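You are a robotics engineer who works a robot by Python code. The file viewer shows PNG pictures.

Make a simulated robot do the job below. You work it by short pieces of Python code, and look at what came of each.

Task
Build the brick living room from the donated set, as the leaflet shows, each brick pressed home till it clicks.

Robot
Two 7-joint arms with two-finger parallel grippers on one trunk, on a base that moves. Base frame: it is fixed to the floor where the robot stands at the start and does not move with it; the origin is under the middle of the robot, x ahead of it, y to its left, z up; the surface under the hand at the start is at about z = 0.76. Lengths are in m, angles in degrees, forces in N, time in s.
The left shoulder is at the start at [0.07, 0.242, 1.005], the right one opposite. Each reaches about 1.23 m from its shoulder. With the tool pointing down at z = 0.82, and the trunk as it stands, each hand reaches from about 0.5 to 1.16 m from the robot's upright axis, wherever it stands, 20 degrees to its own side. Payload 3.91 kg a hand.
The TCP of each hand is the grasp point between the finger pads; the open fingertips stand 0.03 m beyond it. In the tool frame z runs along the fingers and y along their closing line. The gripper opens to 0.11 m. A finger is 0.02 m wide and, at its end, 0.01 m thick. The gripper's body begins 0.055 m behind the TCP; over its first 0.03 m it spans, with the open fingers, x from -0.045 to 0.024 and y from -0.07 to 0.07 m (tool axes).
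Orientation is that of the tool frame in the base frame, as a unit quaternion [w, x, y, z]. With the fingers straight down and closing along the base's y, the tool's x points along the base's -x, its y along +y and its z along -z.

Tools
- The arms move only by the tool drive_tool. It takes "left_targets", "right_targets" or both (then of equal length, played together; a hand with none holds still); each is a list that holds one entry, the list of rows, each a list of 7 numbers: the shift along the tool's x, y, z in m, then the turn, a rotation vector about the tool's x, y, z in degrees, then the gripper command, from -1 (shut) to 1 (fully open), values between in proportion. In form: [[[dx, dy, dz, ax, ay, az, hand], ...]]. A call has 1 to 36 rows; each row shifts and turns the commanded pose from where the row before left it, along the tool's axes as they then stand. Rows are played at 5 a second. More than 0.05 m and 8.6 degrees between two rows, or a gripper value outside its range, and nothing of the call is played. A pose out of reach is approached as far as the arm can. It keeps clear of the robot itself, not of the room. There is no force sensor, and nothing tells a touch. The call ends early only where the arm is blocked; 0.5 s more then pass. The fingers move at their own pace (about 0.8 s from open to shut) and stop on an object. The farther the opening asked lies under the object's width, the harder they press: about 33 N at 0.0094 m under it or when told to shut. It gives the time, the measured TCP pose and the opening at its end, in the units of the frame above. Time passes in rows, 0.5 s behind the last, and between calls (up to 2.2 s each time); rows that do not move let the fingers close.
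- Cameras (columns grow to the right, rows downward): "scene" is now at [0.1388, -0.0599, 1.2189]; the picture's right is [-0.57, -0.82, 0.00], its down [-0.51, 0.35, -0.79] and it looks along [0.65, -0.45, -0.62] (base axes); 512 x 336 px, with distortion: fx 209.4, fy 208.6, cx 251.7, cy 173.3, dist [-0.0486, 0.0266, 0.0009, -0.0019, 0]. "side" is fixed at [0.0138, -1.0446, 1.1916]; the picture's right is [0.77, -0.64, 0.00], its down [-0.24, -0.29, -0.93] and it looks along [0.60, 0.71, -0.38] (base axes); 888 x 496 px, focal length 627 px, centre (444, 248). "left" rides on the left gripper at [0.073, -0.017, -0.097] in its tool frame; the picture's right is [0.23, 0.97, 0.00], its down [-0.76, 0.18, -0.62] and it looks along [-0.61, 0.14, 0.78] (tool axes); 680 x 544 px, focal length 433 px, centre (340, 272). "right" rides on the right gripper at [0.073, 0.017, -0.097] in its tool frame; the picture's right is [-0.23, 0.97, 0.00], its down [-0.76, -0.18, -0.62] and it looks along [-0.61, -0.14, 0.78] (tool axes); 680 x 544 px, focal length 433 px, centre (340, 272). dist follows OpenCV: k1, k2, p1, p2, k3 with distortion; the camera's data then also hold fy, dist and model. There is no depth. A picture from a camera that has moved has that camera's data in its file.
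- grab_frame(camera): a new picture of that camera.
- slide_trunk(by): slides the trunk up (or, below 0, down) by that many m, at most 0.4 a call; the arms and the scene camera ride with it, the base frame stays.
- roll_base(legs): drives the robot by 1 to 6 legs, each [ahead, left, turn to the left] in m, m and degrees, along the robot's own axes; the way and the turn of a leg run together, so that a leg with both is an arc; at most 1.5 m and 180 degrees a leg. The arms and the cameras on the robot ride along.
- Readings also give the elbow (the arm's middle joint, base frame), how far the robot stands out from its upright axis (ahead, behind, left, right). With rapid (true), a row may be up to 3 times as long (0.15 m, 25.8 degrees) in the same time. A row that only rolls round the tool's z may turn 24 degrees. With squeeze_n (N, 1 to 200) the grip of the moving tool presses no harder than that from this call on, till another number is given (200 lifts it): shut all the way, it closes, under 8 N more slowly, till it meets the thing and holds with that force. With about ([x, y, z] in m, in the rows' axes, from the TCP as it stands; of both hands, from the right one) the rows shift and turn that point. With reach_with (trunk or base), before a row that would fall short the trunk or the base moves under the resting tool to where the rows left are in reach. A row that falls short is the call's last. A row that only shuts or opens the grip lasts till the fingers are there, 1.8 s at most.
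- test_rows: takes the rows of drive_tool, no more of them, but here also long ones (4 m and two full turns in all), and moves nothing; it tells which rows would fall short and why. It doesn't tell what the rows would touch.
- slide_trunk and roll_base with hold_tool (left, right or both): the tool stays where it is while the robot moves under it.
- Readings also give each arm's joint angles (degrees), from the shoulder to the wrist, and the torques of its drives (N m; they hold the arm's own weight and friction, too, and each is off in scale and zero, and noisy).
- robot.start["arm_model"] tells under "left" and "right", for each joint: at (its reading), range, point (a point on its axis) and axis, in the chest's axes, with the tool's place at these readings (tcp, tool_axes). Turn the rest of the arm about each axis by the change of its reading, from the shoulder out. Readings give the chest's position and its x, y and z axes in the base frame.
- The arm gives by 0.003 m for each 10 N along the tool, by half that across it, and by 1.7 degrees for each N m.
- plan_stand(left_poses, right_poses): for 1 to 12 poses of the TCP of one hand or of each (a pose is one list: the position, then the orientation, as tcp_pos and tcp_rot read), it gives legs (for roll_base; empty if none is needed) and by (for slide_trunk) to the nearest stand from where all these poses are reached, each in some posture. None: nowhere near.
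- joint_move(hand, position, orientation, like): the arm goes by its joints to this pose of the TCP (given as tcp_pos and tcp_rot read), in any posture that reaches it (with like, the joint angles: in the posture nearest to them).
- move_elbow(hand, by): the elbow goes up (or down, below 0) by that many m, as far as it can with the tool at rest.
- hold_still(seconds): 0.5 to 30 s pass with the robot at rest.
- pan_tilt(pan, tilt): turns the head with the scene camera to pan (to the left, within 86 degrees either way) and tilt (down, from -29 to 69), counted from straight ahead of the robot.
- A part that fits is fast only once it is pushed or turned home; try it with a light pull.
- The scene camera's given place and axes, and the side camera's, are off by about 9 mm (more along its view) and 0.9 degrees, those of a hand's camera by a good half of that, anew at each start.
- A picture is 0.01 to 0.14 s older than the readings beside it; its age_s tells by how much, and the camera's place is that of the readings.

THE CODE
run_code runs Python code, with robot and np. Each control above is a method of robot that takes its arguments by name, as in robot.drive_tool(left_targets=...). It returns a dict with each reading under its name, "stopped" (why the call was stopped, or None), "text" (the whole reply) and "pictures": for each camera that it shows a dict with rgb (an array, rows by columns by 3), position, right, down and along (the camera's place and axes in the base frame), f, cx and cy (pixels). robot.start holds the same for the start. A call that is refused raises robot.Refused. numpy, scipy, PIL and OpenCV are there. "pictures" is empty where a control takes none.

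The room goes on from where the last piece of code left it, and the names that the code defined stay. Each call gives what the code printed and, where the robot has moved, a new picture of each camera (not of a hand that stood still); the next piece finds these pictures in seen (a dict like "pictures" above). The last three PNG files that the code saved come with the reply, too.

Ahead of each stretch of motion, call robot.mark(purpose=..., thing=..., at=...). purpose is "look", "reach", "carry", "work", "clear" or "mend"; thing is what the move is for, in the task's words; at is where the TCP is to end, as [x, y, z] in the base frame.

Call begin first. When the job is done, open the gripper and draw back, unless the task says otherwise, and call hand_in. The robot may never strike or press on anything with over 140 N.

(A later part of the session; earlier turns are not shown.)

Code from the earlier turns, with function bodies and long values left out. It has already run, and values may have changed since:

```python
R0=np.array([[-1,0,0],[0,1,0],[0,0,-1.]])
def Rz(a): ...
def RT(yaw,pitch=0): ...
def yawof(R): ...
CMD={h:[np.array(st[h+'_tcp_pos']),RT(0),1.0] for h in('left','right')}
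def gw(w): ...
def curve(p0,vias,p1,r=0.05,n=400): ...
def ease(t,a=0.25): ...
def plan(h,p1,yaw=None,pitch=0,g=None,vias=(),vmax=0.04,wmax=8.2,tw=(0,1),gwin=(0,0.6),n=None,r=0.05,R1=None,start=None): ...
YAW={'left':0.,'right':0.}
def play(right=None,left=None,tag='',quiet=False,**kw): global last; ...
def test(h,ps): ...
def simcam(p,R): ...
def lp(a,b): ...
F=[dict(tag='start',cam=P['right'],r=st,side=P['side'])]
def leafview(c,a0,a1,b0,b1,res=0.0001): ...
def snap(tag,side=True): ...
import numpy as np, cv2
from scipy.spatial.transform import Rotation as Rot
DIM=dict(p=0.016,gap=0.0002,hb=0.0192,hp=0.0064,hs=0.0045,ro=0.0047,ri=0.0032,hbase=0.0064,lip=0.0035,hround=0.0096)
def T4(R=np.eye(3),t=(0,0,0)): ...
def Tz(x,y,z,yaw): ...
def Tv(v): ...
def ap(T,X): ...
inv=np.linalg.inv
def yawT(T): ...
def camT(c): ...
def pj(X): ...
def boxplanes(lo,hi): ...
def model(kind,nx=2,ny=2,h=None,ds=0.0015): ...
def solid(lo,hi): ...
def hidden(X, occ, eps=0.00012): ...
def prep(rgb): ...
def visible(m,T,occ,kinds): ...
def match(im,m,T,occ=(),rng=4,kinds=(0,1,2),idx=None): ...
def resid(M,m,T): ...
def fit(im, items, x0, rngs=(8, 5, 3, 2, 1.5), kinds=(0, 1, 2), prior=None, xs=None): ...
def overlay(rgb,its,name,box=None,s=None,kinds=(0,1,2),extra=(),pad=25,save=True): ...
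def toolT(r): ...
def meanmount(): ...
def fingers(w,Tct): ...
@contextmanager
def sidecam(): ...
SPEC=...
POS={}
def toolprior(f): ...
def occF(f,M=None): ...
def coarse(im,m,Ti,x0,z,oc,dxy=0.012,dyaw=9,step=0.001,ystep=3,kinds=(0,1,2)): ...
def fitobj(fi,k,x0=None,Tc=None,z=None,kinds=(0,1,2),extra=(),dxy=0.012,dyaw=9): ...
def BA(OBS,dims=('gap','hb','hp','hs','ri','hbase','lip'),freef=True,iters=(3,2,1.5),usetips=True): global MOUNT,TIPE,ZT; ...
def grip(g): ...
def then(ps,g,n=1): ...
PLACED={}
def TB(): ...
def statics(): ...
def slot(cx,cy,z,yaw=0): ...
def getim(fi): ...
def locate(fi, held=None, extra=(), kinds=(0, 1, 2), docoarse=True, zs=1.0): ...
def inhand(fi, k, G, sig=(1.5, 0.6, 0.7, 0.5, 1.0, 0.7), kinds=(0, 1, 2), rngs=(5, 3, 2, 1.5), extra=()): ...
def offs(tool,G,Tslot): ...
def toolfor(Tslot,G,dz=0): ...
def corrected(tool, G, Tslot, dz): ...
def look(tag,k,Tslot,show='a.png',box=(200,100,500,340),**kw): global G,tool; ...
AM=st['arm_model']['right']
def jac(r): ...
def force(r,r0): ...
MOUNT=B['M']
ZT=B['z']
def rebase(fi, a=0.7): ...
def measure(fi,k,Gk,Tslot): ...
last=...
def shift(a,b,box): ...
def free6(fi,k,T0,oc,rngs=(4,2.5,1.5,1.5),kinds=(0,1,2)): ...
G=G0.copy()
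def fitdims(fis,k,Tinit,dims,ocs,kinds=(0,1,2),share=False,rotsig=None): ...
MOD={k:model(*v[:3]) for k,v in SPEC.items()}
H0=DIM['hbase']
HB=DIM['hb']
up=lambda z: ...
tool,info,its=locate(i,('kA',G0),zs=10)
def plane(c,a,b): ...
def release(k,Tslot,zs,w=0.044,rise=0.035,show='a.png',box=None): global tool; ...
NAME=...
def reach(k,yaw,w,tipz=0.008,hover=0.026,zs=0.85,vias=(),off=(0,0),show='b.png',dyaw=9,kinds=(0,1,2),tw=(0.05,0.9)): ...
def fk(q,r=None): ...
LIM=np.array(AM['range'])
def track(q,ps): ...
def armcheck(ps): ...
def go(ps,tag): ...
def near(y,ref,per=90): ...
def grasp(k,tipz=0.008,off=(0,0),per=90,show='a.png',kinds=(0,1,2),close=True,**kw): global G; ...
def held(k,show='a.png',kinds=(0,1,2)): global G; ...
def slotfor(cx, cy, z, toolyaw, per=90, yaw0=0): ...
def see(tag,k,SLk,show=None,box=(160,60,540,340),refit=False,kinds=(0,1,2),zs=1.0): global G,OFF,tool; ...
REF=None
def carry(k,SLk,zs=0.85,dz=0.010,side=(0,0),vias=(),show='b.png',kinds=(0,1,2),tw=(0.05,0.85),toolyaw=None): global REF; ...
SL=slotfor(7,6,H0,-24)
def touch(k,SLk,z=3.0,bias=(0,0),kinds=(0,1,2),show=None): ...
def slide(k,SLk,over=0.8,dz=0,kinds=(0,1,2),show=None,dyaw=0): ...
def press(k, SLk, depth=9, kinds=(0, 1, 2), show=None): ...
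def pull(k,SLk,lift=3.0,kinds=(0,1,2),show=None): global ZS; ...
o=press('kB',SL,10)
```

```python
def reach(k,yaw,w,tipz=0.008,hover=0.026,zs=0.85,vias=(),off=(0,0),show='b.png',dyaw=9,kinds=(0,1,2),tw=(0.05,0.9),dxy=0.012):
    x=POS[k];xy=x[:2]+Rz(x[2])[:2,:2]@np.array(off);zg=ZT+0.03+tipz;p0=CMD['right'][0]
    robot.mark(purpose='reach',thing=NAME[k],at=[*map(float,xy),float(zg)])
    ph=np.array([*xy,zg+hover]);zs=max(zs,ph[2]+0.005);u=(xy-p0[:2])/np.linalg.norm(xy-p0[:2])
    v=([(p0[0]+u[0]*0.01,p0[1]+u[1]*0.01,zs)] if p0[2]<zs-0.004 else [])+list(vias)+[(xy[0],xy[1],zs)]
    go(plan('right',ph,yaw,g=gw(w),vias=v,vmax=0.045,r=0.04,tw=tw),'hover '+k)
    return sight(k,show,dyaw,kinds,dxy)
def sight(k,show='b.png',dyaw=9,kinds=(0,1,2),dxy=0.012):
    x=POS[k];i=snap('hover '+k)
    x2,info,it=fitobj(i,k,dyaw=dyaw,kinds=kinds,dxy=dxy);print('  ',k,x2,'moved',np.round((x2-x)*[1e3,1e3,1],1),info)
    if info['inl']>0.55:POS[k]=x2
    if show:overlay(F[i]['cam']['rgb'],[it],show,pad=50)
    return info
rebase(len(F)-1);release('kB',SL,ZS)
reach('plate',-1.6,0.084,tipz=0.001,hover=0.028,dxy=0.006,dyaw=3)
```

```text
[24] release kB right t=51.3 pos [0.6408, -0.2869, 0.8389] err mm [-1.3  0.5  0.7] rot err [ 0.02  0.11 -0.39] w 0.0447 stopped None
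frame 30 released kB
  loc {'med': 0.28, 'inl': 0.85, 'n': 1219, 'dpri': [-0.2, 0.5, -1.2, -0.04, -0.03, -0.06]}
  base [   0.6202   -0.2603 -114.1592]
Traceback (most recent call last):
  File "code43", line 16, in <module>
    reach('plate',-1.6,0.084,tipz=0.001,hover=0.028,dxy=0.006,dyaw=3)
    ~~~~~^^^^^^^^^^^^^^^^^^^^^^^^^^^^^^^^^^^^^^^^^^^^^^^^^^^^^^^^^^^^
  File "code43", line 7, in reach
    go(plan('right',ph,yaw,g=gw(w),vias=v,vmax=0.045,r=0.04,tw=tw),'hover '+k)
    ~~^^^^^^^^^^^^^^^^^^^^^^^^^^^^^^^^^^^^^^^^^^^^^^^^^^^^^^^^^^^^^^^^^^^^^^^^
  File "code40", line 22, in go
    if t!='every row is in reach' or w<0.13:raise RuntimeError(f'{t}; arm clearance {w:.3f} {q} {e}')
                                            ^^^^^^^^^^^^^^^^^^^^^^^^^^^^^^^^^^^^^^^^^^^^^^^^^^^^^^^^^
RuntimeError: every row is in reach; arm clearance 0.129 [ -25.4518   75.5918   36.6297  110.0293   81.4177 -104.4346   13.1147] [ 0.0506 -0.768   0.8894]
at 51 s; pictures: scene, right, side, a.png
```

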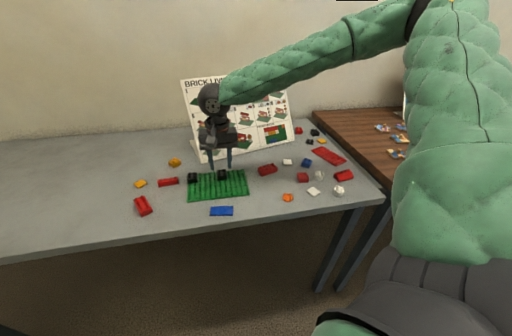

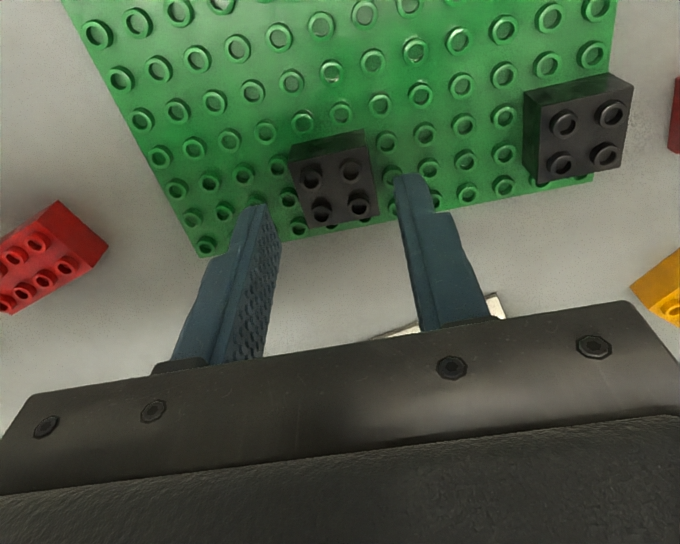

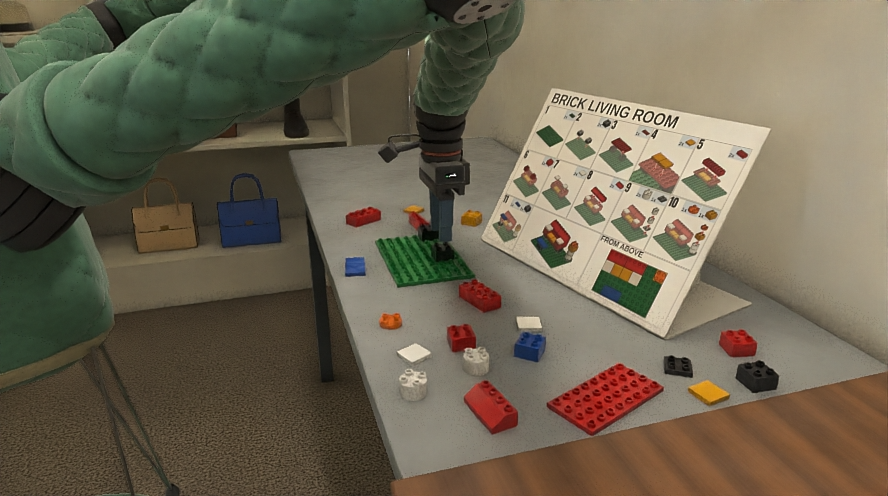

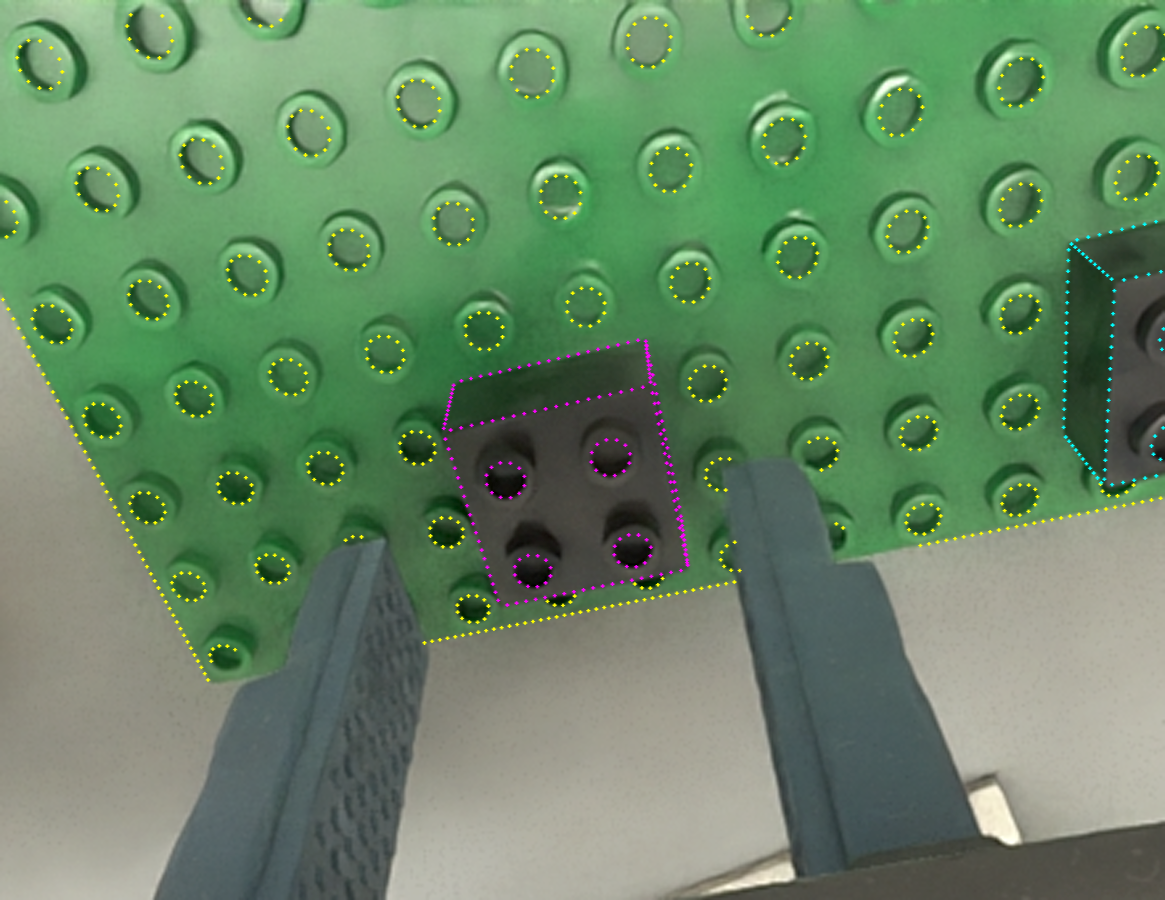

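```python
def raised(q,dz):
    q=np.array(q,float);t0,Rt0,Pn,J=fk(q);z1=Pn[3][2]+dz
    for it in range(300):
        t,Rt,Pn,J=fk(q);n=np.linalg.svd(J)[2][-1];g=(fk(q+n*0.1)[2][3][2]-Pn[3][2])/0.1
        if abs(z1-Pn[3][2])<0.002 or abs(g)<2e-4:break
        q+=n*np.clip((z1-Pn[3][2])/g,-1,1);t,Rt,Pn,J=fk(q);q+=np.degrees(np.linalg.pinv(J)@np.r_[t0-t,Rot.from_matrix(Rt0@Rt.T).as_rotvec()])
    return q
seq=[((0.533,-0.707,0.82),-2),((0.66,-0.245,0.83),66),((0.629,-0.783,0.82),-13),((0.65,-0.22,0.83),66),((0.766,-0.047,0.82),16),((0.64,-0.25,0.83),66),((0.651,-0.031,0.82),6),((0.68,-0.22,0.84),66),((0.588,-0.44,0.82),83),((0.66,-0.28,0.84),66),((0.486,-0.512,0.82),-28),((0.66,-0.19,0.84),-24),((0.75,-0.756,0.82),-35),((0.62,-0.28,0.84),-24),((0.422,-0.496,0.82),0),((0.66,-0.19,0.86),-24)]
for dz in(0,0.06,0.11):
    q=raised(last['right_joint angles'],dz);print(dz,np.round(q),fk(q)[2][3]);s=list(CMD['right']);out=[]
    for p,y in seq:
        ps=plan('right',p,y,vias=[(*s[0][:2],0.86),(*p[:2],0.86)],start=s);q,Pn=track(q,ps)[-1];s=list(ps[-1]);out.append((round(Pn[3][2],2),int(q[1]),int(q[5])))
    print([tuple(map(float,o)) for o in out])
```

```text
0 [-47. 129.  40. 123. 105. -66.  81.] [ 0.3481 -0.6449  1.2301]
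[(0.89, 75.0, -104.0), (1.23, 133.0, -63.0), (1.04, 95.0, -85.0), (1.24, 136.0, -62.0), (1.18, 142.0, -71.0), (1.14, 125.0, -75.0), (1.12, 145.0, -76.0), (1.09, 127.0, -82.0), (1.03, 100.0, -87.0), (1.08, 120.0, -83.0), (0.99, 85.0, -91.0), (1.1, 129.0, -81.0), (1.04, 106.0, -85.0), (1.07, 118.0, -84.0), (0.98, 78.0, -93.0), (1.1, 129.0, -83.0)]
0.06 [-40. 135.  30. 123. 111. -58.  78.] [ 0.3475 -0.6062  1.2891]
[(1.14, 106.0, -73.0), (0.84, 49.0, -112.0), (0.99, 86.0, -92.0), (0.84, 48.0, -112.0), (0.84, 27.0, -111.0), (0.86, 53.0, -108.0), (0.83, 29.0, -112.0), (0.87, 48.0, -108.0), (0.94, 77.0, -97.0), (0.88, 55.0, -107.0), (1.04, 96.0, -86.0), (0.86, 45.0, -110.0), (0.93, 71.0, -99.0), (0.88, 57.0, -108.0), (1.08, 103.0, -81.0), (0.85, 44.0, -113.0)]
0.11 [-35. 142.  23. 123. 117. -51.  74.] [ 0.348  -0.5614  1.3382]
[(1.19, 111.0, -67.0), (1.27, 137.0, -58.0), (1.12, 103.0, -76.0), (1.28, 139.0, -57.0), (1.17, 145.0, -71.0), (1.12, 124.0, -77.0), (1.17, 142.0, -71.0), (1.14, 129.0, -76.0), (1.05, 101.0, -85.0), (1.12, 122.0, -79.0), (0.99, 84.0, -92.0), (1.14, 131.0, -76.0), (1.06, 107.0, -83.0), (1.11, 119.0, -80.0), (0.96, 78.0, -95.0), (1.14, 131.0, -78.0)]
at 51 s; pictures: none, as the robot has not moved
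```

```python
robot.mark(purpose='reach',thing=NAME['plate'],at=[0.533,-0.707,0.7905])
last=robot.move_elbow(hand='right',by=0.11);print(last['right_elbow'],last['right_joint angles'],last['right_tcp_pos'],CMD['right'][0],last['stopped'])
reach('plate',-1.6,0.084,tipz=0.001,hover=0.028,dxy=0.006,dyaw=3)
```

```text
[0.3497, -0.5739, 1.3318] [-36.0, 140.9, 23.5, 122.5, 116.0, -51.5, 74.4] [0.6412, -0.2865, 0.8387] [ 0.6421 -0.2874  0.8382] None
[25] hover plate right t=56.6 pos [0.5312, -0.7066, 0.819] err mm [-1.9  0.6  0.5] rot err [-0.11  0.12 -0.23] w 0.0842 stopped None
   elbow [0.0597, -0.7486, 1.1938] pred [ 0.07 -0.75  1.19] q [13.0, 112.0, -30.2, 111.4, 105.1, -67.6, 12.0]
frame 31 hover plate
   plate [ 0.5323 -0.7076 -1.5951] moved [-0.7 -0.4  0. ] {'med': 0.23, 'inl': 0.9, 'n': 632}
at 57 s; pictures: scene, right, side, b.png
```

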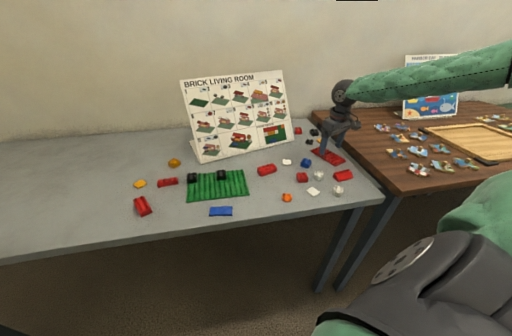

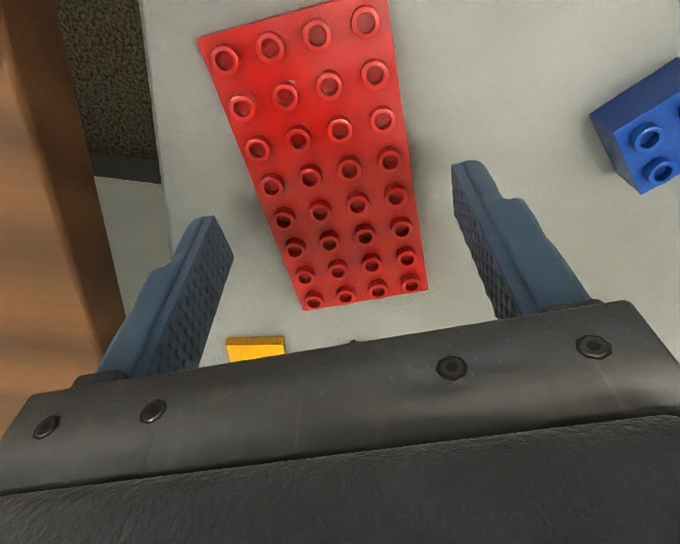

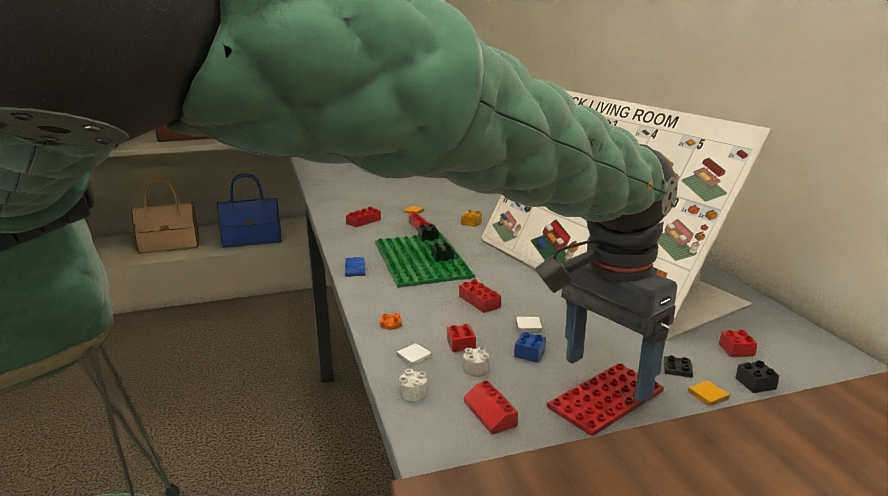

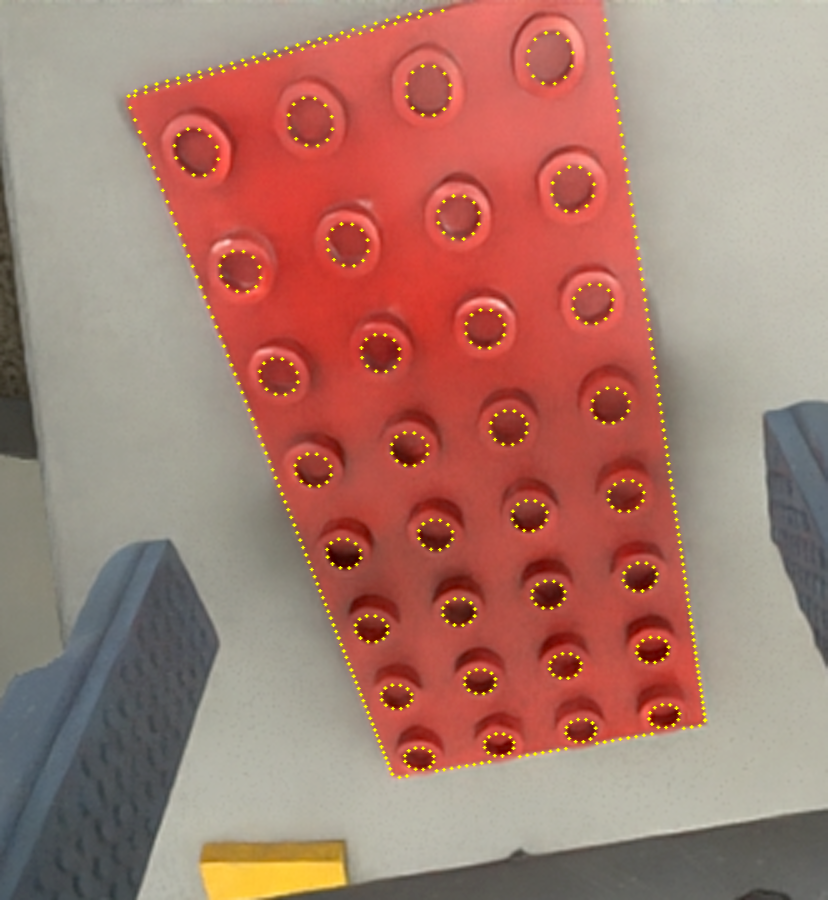

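```python
def locate_on(fi,ks,zsig=1.0,kinds=(0,1,2)):
    # tool pose from loose bricks: their places are free, the table's height is known
    f=F[fi];im=getim(fi);pri=toolprior(f);oc=occF(f)
    def tl(x): return T4(Rot.from_rotvec([x[1]*1e-3,x[2]*1e-3,0]).as_matrix()@pri[:3,:3],pri[:3,3]+[0,0,x[0]*1e-3])
    def items(x,full):
        Ti=inv(tl(x)@MOUNT);return [(MOD[k],Ti@Tz(POS[k][0]+x[3+3*j]*1e-3,POS[k][1]+x[4+3*j]*1e-3,ZT,POS[k][2]+x[5+3*j]),oc) for j,k in enumerate(ks)]
    x,info=fit(im,items,np.zeros(3+3*len(ks)),rngs=(3,2,1.5,1.5),kinds=kinds,prior=lambda x:np.r_[x[0]/(3*zsig),x[1:3]/7].repeat(9),xs=[1,5,5]+[1,1,1]*len(ks))
    f['tool']=tl(x)
    for j,k in enumerate(ks):POS[k]=POS[k]+x[3+3*j:6+3*j]*[1e-3,1e-3,1]
    print('  height check',np.round(x[:3],2),info,'fingertips above table',round((f['tool'][2,3]-0.03015-ZT)*1e3,2));return f['tool']
locate_on(31,['plate'])
grasp('plate',tipz=0.0008,per=180)
locate_on(len(F)-1,['plate']);print(force(last,F[31]['r'])[0])
SL=slotfor(4,6,H0+HB,66,per=180);print(SL)
carry('plate',SL,zs=0.86,toolyaw=66)
```

```text
height check [-0.21  0.64 -0.95] {'med': 0.22, 'inl': 0.92, 'n': 632} fingertips above table 29.27
[26] grasp plate right t=58.9 pos [0.5324, -0.7072, 0.7888] err mm [-1.   0.6 -1.3] rot err [ 0.    0.11 -0.12] w 0.0626 stopped None
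frame 32 grasp plate
  on table [ 0.5328 -0.7077 -1.5605] [ 0.01  0.05 30.41] {'med': 0.25, 'inl': 0.89, 'n': 559}
  inhand [-0.    0.04 30.42] rot 0.15 {'med': 0.25, 'inl': 0.89, 'n': 559, 'd': [-0.01, -0.0, 0.01, 0.03, -0.05, -0.0]}
  height check [0.01 0.2  0.4 ] {'med': 0.25, 'inl': 0.89, 'n': 559} fingertips above table 0.27
[0.5087 0.6534 0.4393]
[[-1.     -0.      0.     -0.032 ]
 [ 0.     -1.      0.      0.032 ]
 [ 0.      0.      1.      0.0251]
 [ 0.      0.      0.      1.    ]]
[27] carry plate right t=63.9 pos [0.6614, -0.2434, 0.8254] err mm [-1.1  0.8  0.4] rot err [-0.06  0.1  -0.02] w 0.0626 stopped None
   elbow [0.3942, -0.599, 1.2586] pred [ 0.39 -0.58  1.27] q [-47.9, 136.4, 38.8, 120.3, 108.0, -60.2, -7.2]
frame 33 over slot
  G updated [ 0.1   0.07 30.5 ]
  over slot: offset [ 1.35  2.03  9.54  0.06 -0.03 -0.1 ] | hand [0.11, 0.02, 0.08, -0.02, 0.08, -0.03] 0.92 | loc 0.85 372 [-0.7, 1.8, -0.0, 0.02, 0.01, -0.09] | tool-cmd [-1.2  2.2 -0.4] F [0. 0. 0.]
at 64 s; pictures: scene, right, side, a.png, b.png
```

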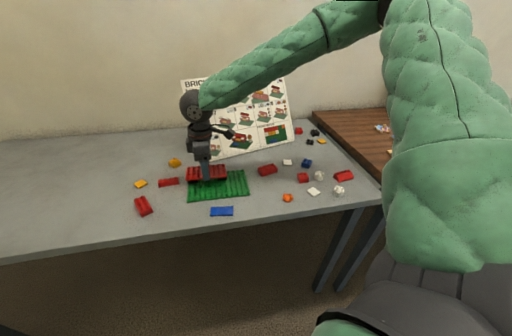

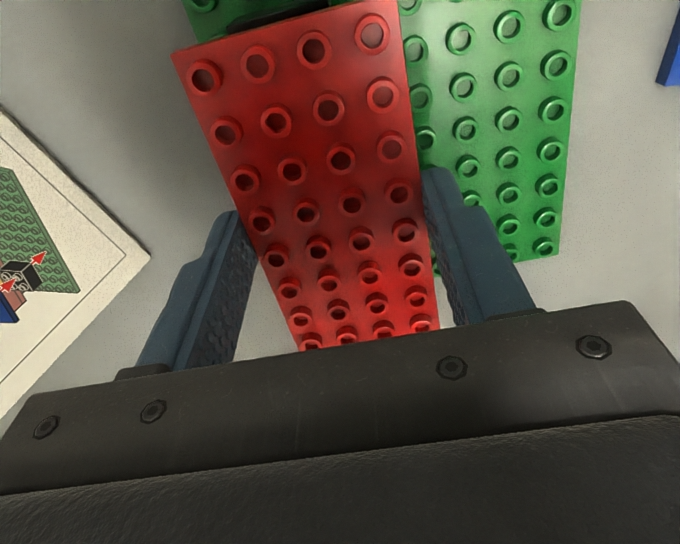

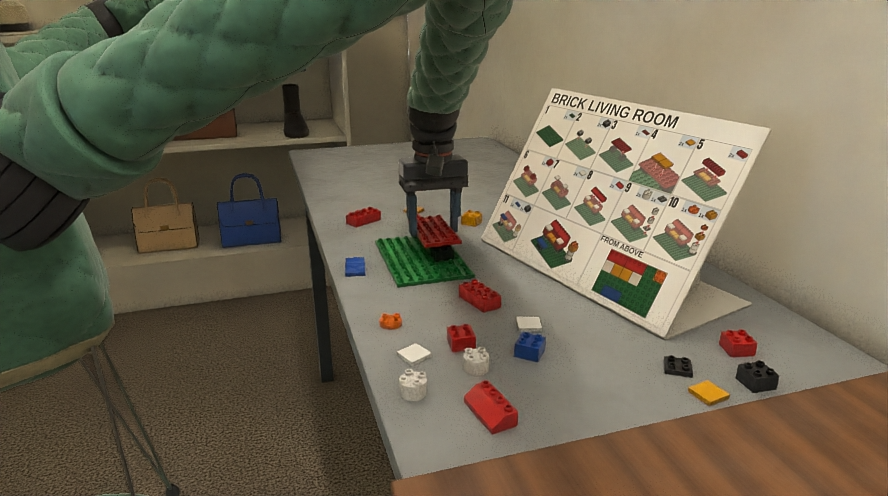

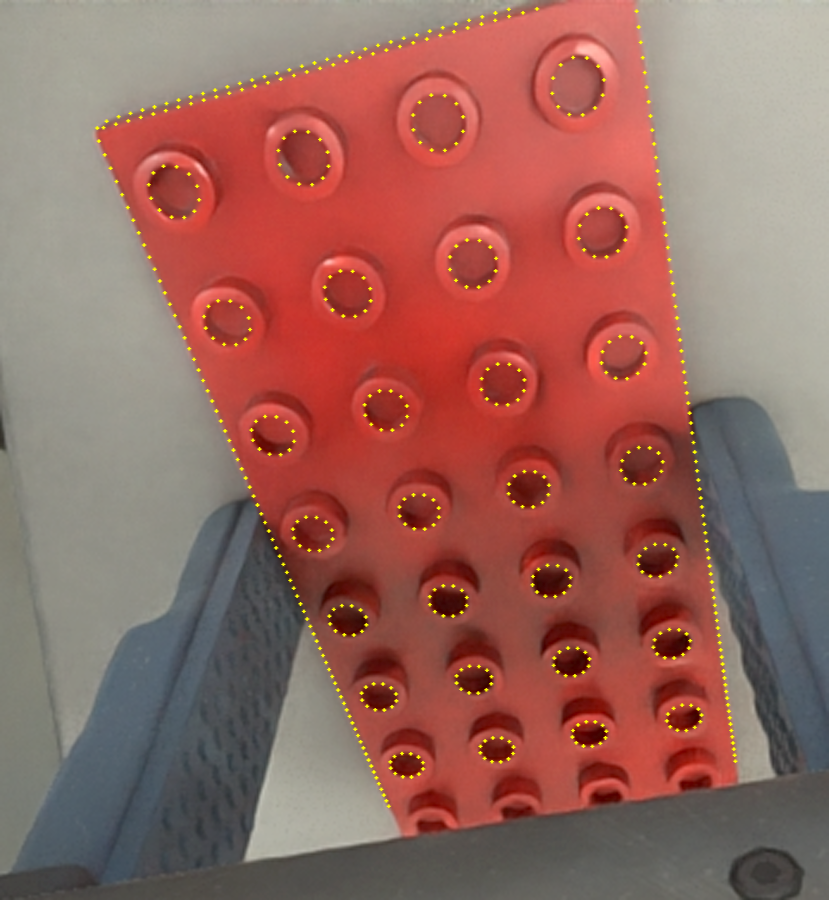

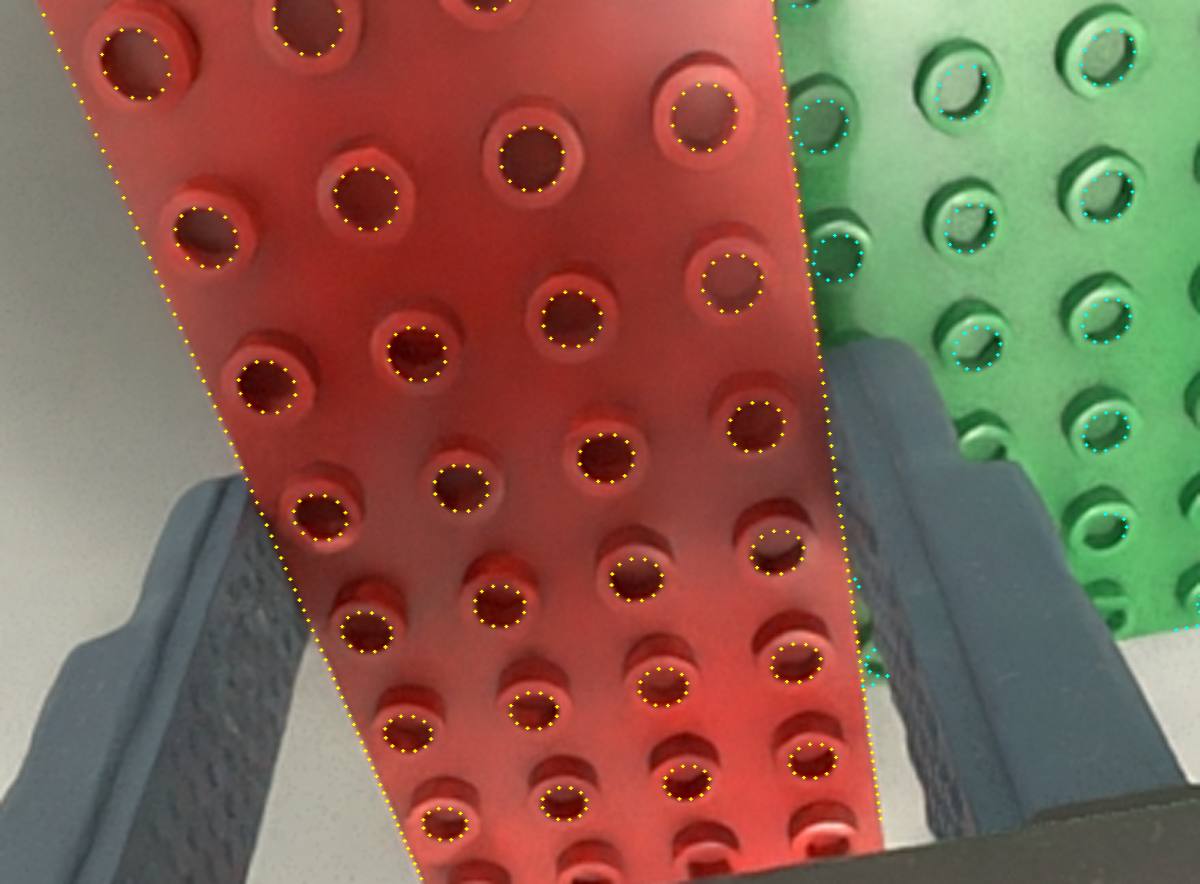

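```python
touch('plate',SL,z=2.8)
```

```text
frame 34 touch
  touch: offset [-0.55 -0.82  4.76  0.13  0.01 -0.01] | hand [0.02, 0.03, -0.02, -0.07, -0.02, -0.0] 0.9 | loc 0.89 382 [-0.5, 1.0, 0.4, 0.02, 0.04, -0.02] | tool-cmd [-0.5  0.8  1.6] F [ 1.2 -0.8 -3.9]
at 66 s; pictures: scene, right, side
```

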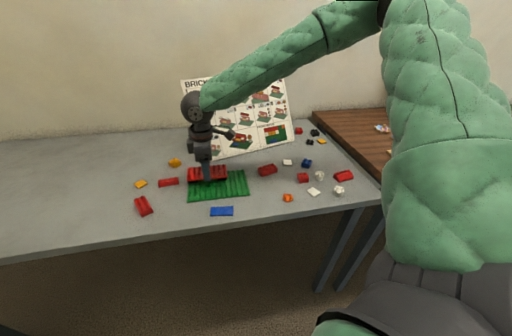

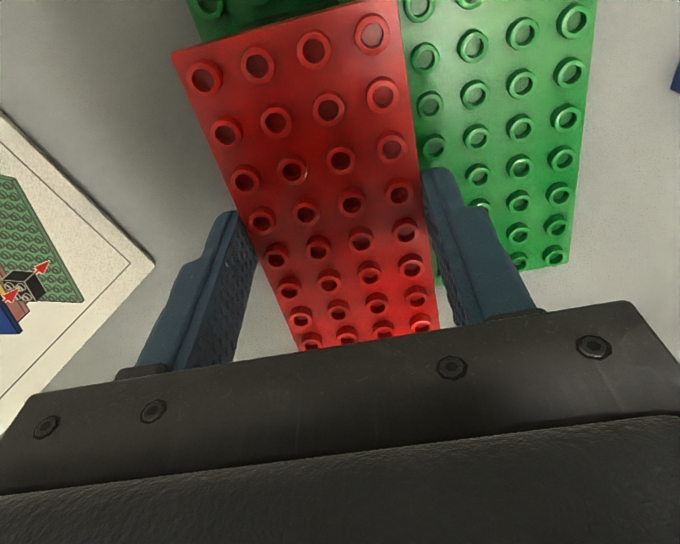

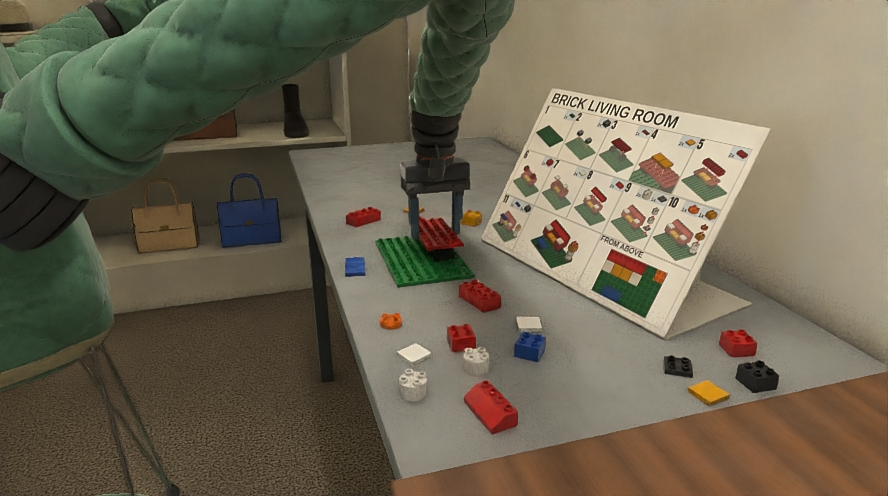

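```python
slide('plate',SL,over=0.8,dz=0.3)
```

```text
frame 35 slide
  slide: offset [-0.01  0.02  4.56  0.1  -0.02 -0.02] | hand [0.01, 0.02, -0.01, -0.08, 0.04, -0.01] 0.92 | loc 0.86 380 [0.3, 0.6, 0.3, 0.04, 0.02, -0.04] | tool-cmd [-0.1  0.1  1.1] F [-0.8  1.  -1.1]
at 67 s; pictures: scene, side
```

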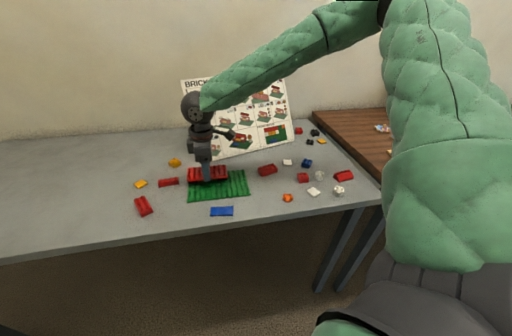

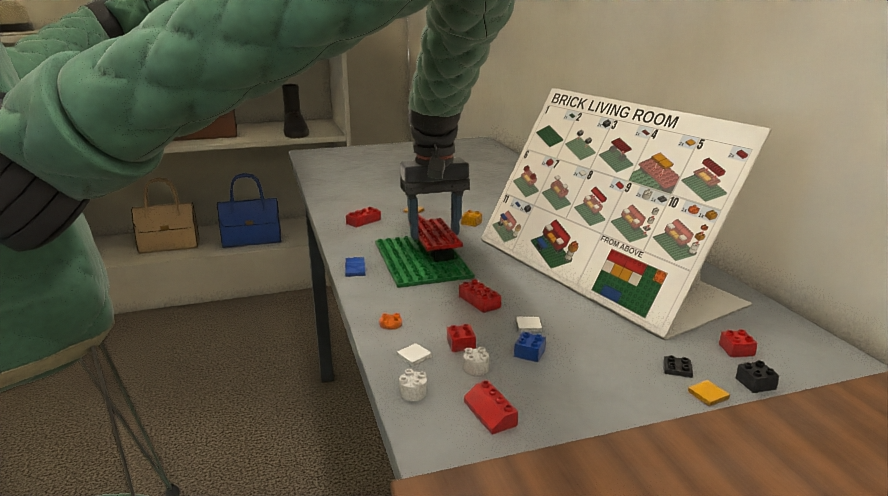

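```python
o=press('plate',SL,11)
```

```text
frame 36 press
  press: offset [-0.05  0.01  0.74 -0.    0.08 -0.07] | hand [0.04, 0.03, -0.09, -0.08, -0.08, 0.01] 0.91 | loc 0.87 383 [0.4, 0.5, 2.8, 0.03, -0.01, -0.07] | tool-cmd [-0.1  0.2 12.2] F [  5.4   4.1 -29.9]
at 68 s; pictures: scene, right, side
```

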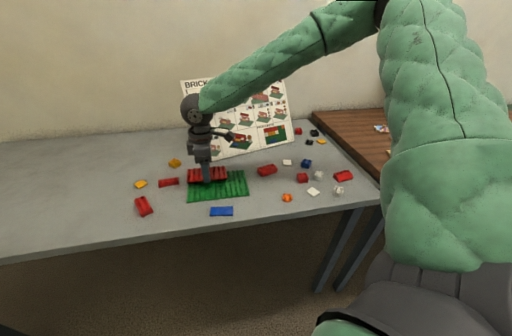

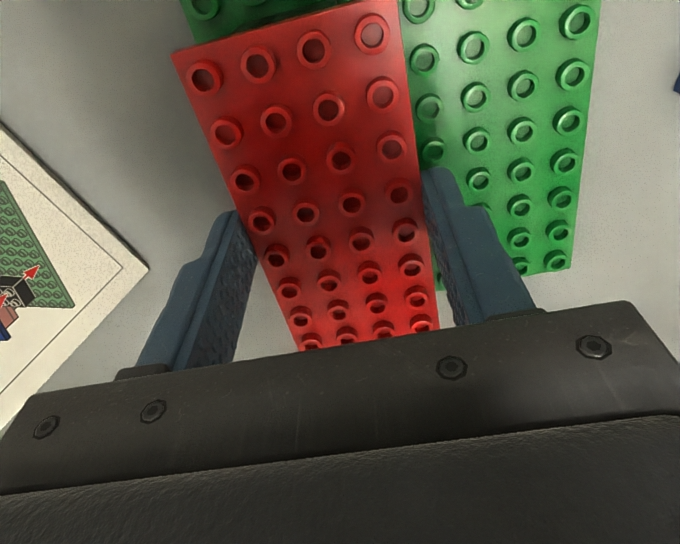

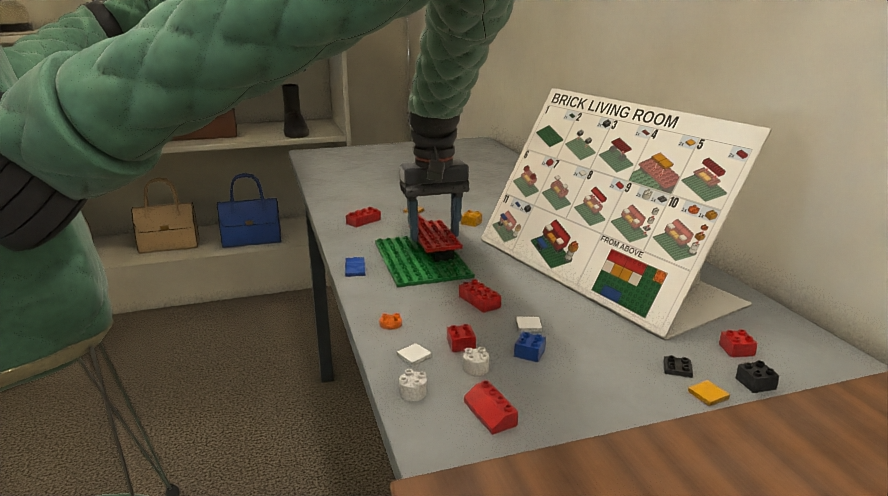

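```python
z0=OFF[2];o=press('plate',SL,15.5)
if abs(o[2]-z0)<0.3: ok=pull('plate',SL)
```

```text
frame 37 press
  G updated [ 0.32  0.06 29.46]
  press: offset [-0.06 -0.03  0.71  0.18 -0.04 -0.07] | hand [0.21, -0.01, -1.05, -0.28, -0.09, 0.02] 0.92 | loc 0.88 383 [0.2, -0.8, 3.6, 0.01, -0.03, -0.07] | tool-cmd [-0.1  0.3 15.7] F [  3.1   6.1 -36.9]
frame 38 pull
  pull: offset [-0.03 -0.05  0.56  0.25 -0.1  -0.05] | hand [0.02, 0.02, -0.14, 0.05, 0.02, -0.01] 0.93 | loc 0.86 383 [0.5, 0.4, -3.8, -0.09, -0.03, -0.03] | tool-cmd [-0.   0.3 -2.8] F [0.2 1.4 0.8]
  hand rose 3.6 brick left its seat by -0.15 HOLDS
at 70 s; pictures: scene, side
```

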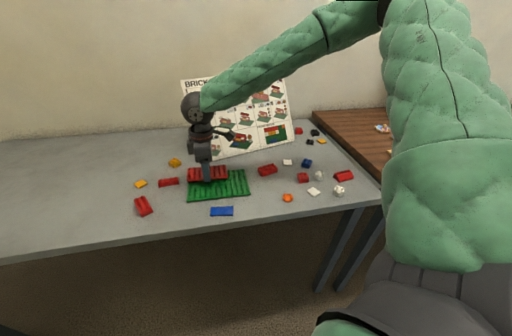

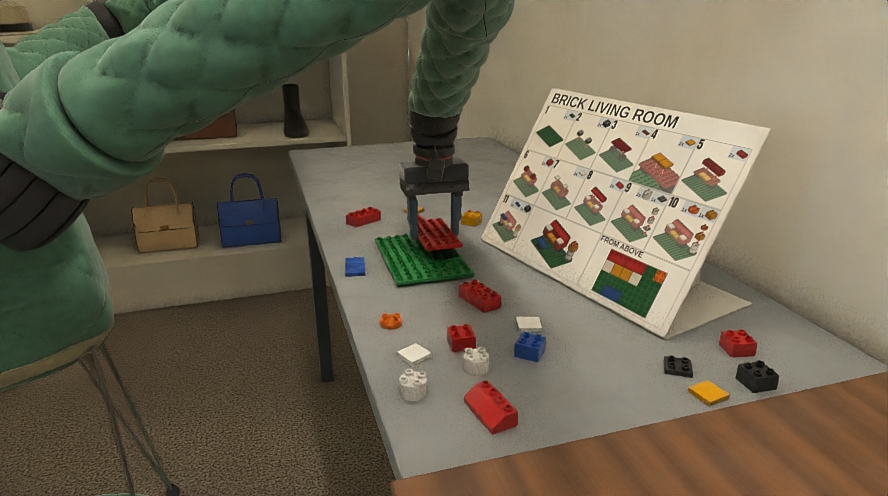

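```python
DIM.update(hb=0.0192,hp=0.0064,hbase=0.0064,hround=0.0064,lip=0.0068);ZT-=0.00028
def mk(*a):
    m=model(*a);m['P'][m['P'][:,2]<1e-9,2]=0.00028;return m
MOD={k:mk(*v[:3]) for k,v in SPEC.items()};H0=0.0064;HB=0.0192;HP=0.0064
for k in PLACED:PLACED[k][2,3]=H0
SL[2,3]=H0+HB
rebase(len(F)-1,0.4);release('plate',SL,ZS,w=0.076,rise=0.03,box=(100,0,640,360))
reach('yL',106.1,0.048,tipz=0.004,hover=0.018,zs=0.845)
```

```text
[33] release plate right t=72.3 pos [0.6625, -0.2439, 0.8455] err mm [-0.4  0.8  1.2] rot err [ 0.    0.   -0.12] w 0.0756 stopped None
frame 39 released plate
  loc {'med': 0.22, 'inl': 0.9, 'n': 986, 'dpri': [1.1, -0.5, -0.2, 0.02, 0.13, 0.02]}
  base [   0.6193   -0.2604 -114.1996]
Traceback (most recent call last):
  File "code51", line 9, in <module>
    reach('yL',106.1,0.048,tipz=0.004,hover=0.018,zs=0.845)
    ~~~~~^^^^^^^^^^^^^^^^^^^^^^^^^^^^^^^^^^^^^^^^^^^^^^^^^^
  File "code43", line 7, in reach
    go(plan('right',ph,yaw,g=gw(w),vias=v,vmax=0.045,r=0.04,tw=tw),'hover '+k)
    ~~^^^^^^^^^^^^^^^^^^^^^^^^^^^^^^^^^^^^^^^^^^^^^^^^^^^^^^^^^^^^^^^^^^^^^^^^
  File "code40", line 22, in go
    if t!='every row is in reach' or w<0.13:raise RuntimeError(f'{t}; arm clearance {w:.3f} {q} {e}')
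                                            ^^^^^^^^^^^^^^^^^^^^^^^^^^^^^^^^^^^^^^^^^^^^^^^^^^^^^^^^^
RuntimeError: right hand would fall short: row 6, 7 (row 6: joint 1, 2 at its end (1 is at the shoulder); short by 0.031 m and 5.0 degrees; another posture of the arm reaches the last pose; with reach_with the robot looks for a place from which the rows are in reach); arm clearance 0.219 [-68.346  144.5896  63.6495 107.1777 103.9243 -71.8252 -40.6174] [ 0.504  -0.5238  1.1611]
at 72 s; pictures: scene, right, side, a.png
```

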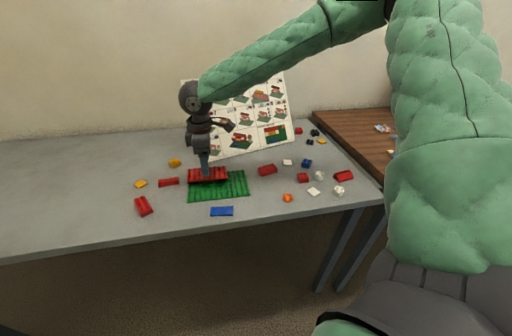

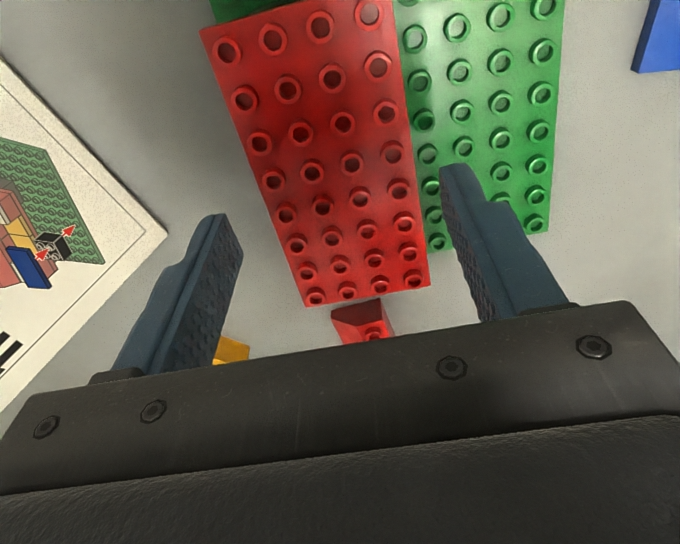

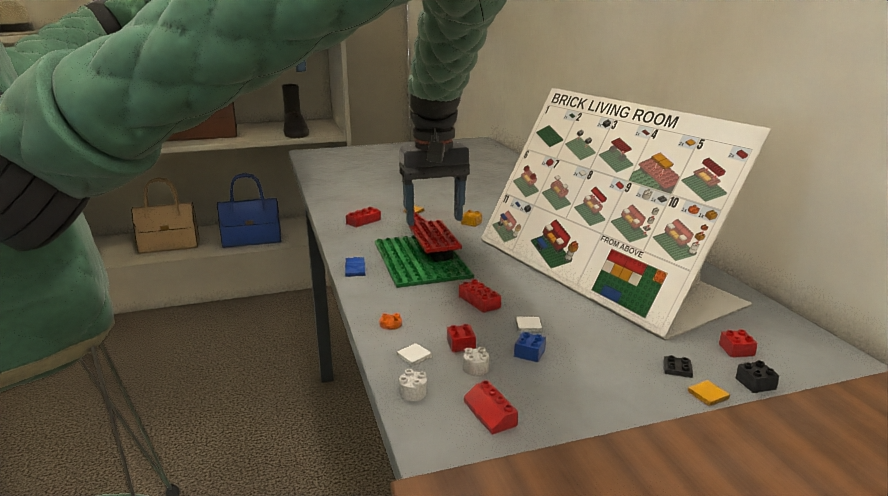

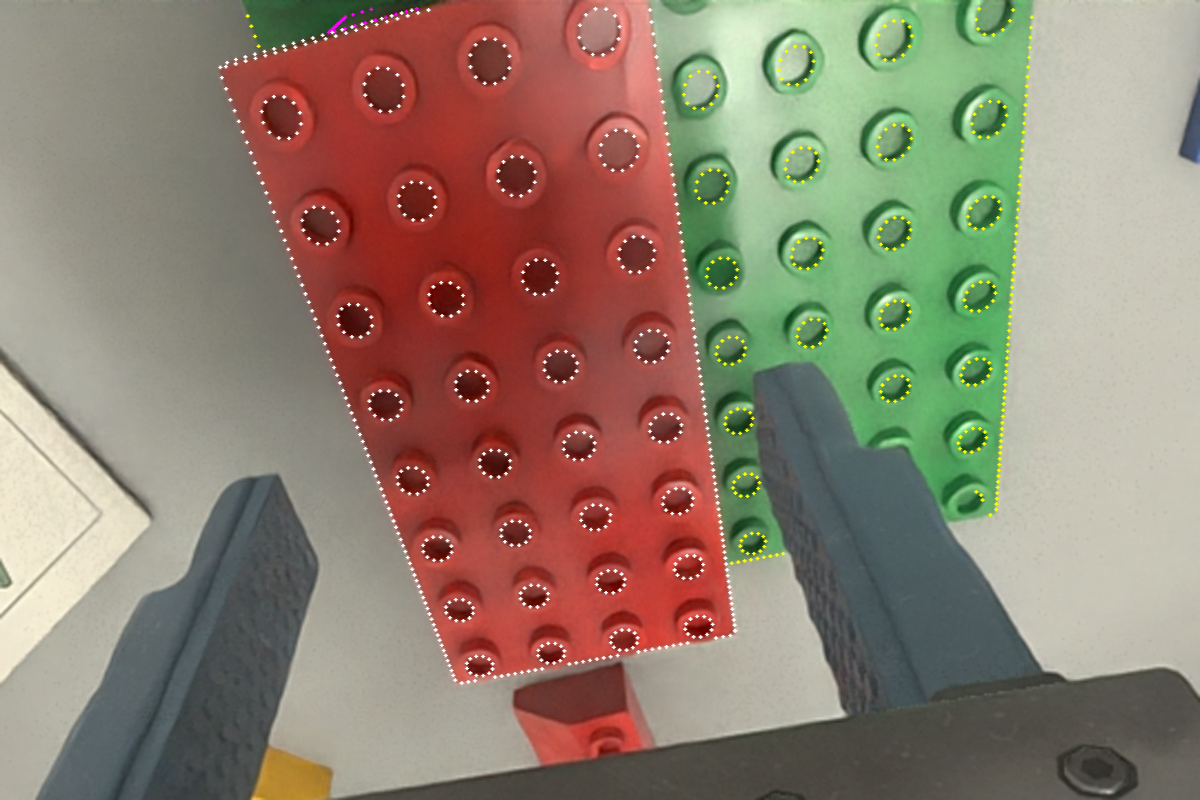

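```python
BASE=np.array([0.,0.,0.])
def fk(q,r=None):
    q=np.array(q)-AM['at'];Pn=np.array(AM['point'],float);Ax=np.array(AM['axis'],float);tcp=np.array(AM['tcp'],float);ta=np.array(AM['tool_axes'],float)
    for j in range(7):
        Rj=Rot.from_rotvec(Ax[j]/np.linalg.norm(Ax[j])*np.radians(q[j])).as_matrix();o=Pn[j].copy()
        Pn[j+1:]=(Pn[j+1:]-o)@Rj.T+o;Ax[j+1:]=Ax[j+1:]@Rj.T;tcp=Rj@(tcp-o)+o;ta=ta@Rj.T
    Rb=Rz(BASE[2]);o=np.array([0.009+BASE[0],BASE[1],1.0]);Pn=Pn@Rb.T+o;tcp=Rb@tcp+o;Ax=Ax@Rb.T
    U,_,V=np.linalg.svd(Rb@ta.T)
    return tcp,U@V,Pn,np.r_[np.cross(Ax,tcp-Pn).T,Ax.T]
seq=[('yL',(0.766,-0.047,0.79),106),('',(0.655,-0.22,0.82),66),('yR',(0.629,-0.783,0.79),77),('',(0.64,-0.25,0.82),66),('r4L',(0.651,-0.031,0.80),6),('',(0.69,-0.22,0.83),66),('r4R',(0.588,-0.44,0.80),83),('',(0.665,-0.28,0.83),66),('r2A',(0.486,-0.512,0.80),-28),('',(0.665,-0.19,0.83),-24),('r2B',(0.75,-0.756,0.80),-35),('',(0.625,-0.28,0.83),-24),('wB',(0.422,-0.496,0.79),0),('',(0.665,-0.19,0.84),-24),('wA',(0.589,-0.537,0.79),-39),('',(0.625,-0.28,0.84),-24),('sL',(0.72,-0.13,0.79),72),('',(0.69,-0.22,0.84),66),('sR',(0.413,-0.644,0.79),75),('',(0.665,-0.28,0.84),66),('kp',(0.65,-0.726,0.79),-55),('',(0.63,-0.35,0.8),-24),('oB',(0.372,-0.56,0.8),-24),('',(0.63,-0.35,0.83),-24),('yb',(0.811,-0.179,0.8),25),('',(0.63,-0.35,0.85),-24),('or',(0.448,-0.409,0.79),-38),('',(0.63,-0.35,0.87),-24),('kC',(0.695,-0.807,0.8),-27),('',(0.59,-0.21,0.8),-24),('bt',(0.512,-0.216,0.79),-33)]
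for b in([0,0.10,0],[0,0.14,0],[0,0.18,0]):
    BASE=np.array(b,float);q=np.array(last['right_joint angles']);s=[CMD['right'][0]+[b[0],b[1],0],CMD['right'][1],0];out=[]
    for n_,p,y in seq:
        ps=plan('right',p,y,vias=[(*s[0][:2],0.87),(*p[:2],0.87)],start=s,vmax=0.05,wmax=20);q,Pn=track(q,ps)[-1];s=list(ps[-1]);out.append(f"{n_}:{Pn[3][2]:.2f},{q[0]:.0f},{q[1]:.0f},{q[3]:.0f}")
    print(b,' '.join(out))
BASE=np.zeros(3)
```

```text
[0, 0.1, 0] yL:1.19,-64,146,104 :1.21,-48,127,119 yR:1.05,-37,97,79 :1.20,-46,123,121 r4L:1.24,-56,146,119 :1.18,-55,125,115 r4R:1.04,-45,96,118 :1.16,-51,119,117 r2A:0.87,-32,73,124 :1.22,-49,130,119 r2B:1.11,-56,113,65 :1.18,-43,118,122 wB:0.83,-39,66,131 :1.21,-51,128,119 wA:1.00,-34,90,111 :1.18,-44,117,122 sL:1.17,-62,135,111 :1.17,-55,125,115 sR:0.85,-48,64,117 :1.14,-55,117,117 kp:1.04,-50,97,84 :1.10,-52,108,118 oB:0.85,-54,61,129 :1.08,-58,106,118 yb:1.16,-65,137,98 :1.13,-44,109,118 or:0.89,-35,75,135 :1.15,-39,111,118 kC:1.09,-52,107,66 :1.20,-48,123,128 bt:1.18,-43,117,137
[0, 0.14, 0] yL:1.21,-61,144,104 :1.21,-45,124,119 yR:1.07,-37,99,72 :1.20,-42,121,120 r4L:1.28,-50,146,120 :1.20,-49,125,114 r4R:1.03,-34,94,115 :1.18,-45,118,115 r2A:0.86,-33,71,120 :1.21,-49,126,118 r2B:1.10,-60,114,58 :1.16,-42,114,120 wB:0.83,-40,64,127 :1.19,-51,124,118 wA:0.99,-36,88,107 :1.15,-44,113,120 sL:1.17,-62,132,111 :1.16,-54,121,114 sR:0.84,-46,64,112 :1.13,-53,114,115 kp:1.05,-50,98,78 :1.09,-50,105,116 oB:0.84,-52,60,125 :1.07,-56,103,116 yb:1.16,-64,134,97 :1.11,-43,106,116 or:0.86,-34,71,132 :1.14,-37,108,116 kC:1.09,-55,109,58 :1.18,-45,119,127 bt:1.15,-40,111,136
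[0, 0.18, 0] yL:1.20,-60,141,105 :1.19,-44,120,117 yR:1.07,-42,102,66 :1.18,-40,117,118 r4L:1.28,-48,143,121 :1.20,-46,123,113 r4R:1.01,-28,91,112 :1.18,-41,117,113 r2A:0.84,-28,68,116 :1.21,-44,124,117 r2B:1.10,-62,117,50 :1.16,-37,112,119 wB:0.85,-47,65,123 :1.15,-54,118,117 wA:0.99,-45,88,103 :1.10,-49,107,118 sL:1.14,-64,127,111 :1.13,-57,117,113 sR:0.84,-45,64,107 :1.12,-51,111,113 kp:1.05,-51,99,72 :1.08,-48,103,114 oB:0.86,-56,61,120 :1.05,-59,100,114 yb:1.15,-65,131,96 :1.08,-45,102,114 or:0.86,-39,70,129 :1.10,-40,103,114 kC:1.08,-62,110,50 :1.14,-46,112,126 bt:1.09,-41,103,135
at 72 s; pictures: none, as the robot has not moved
```

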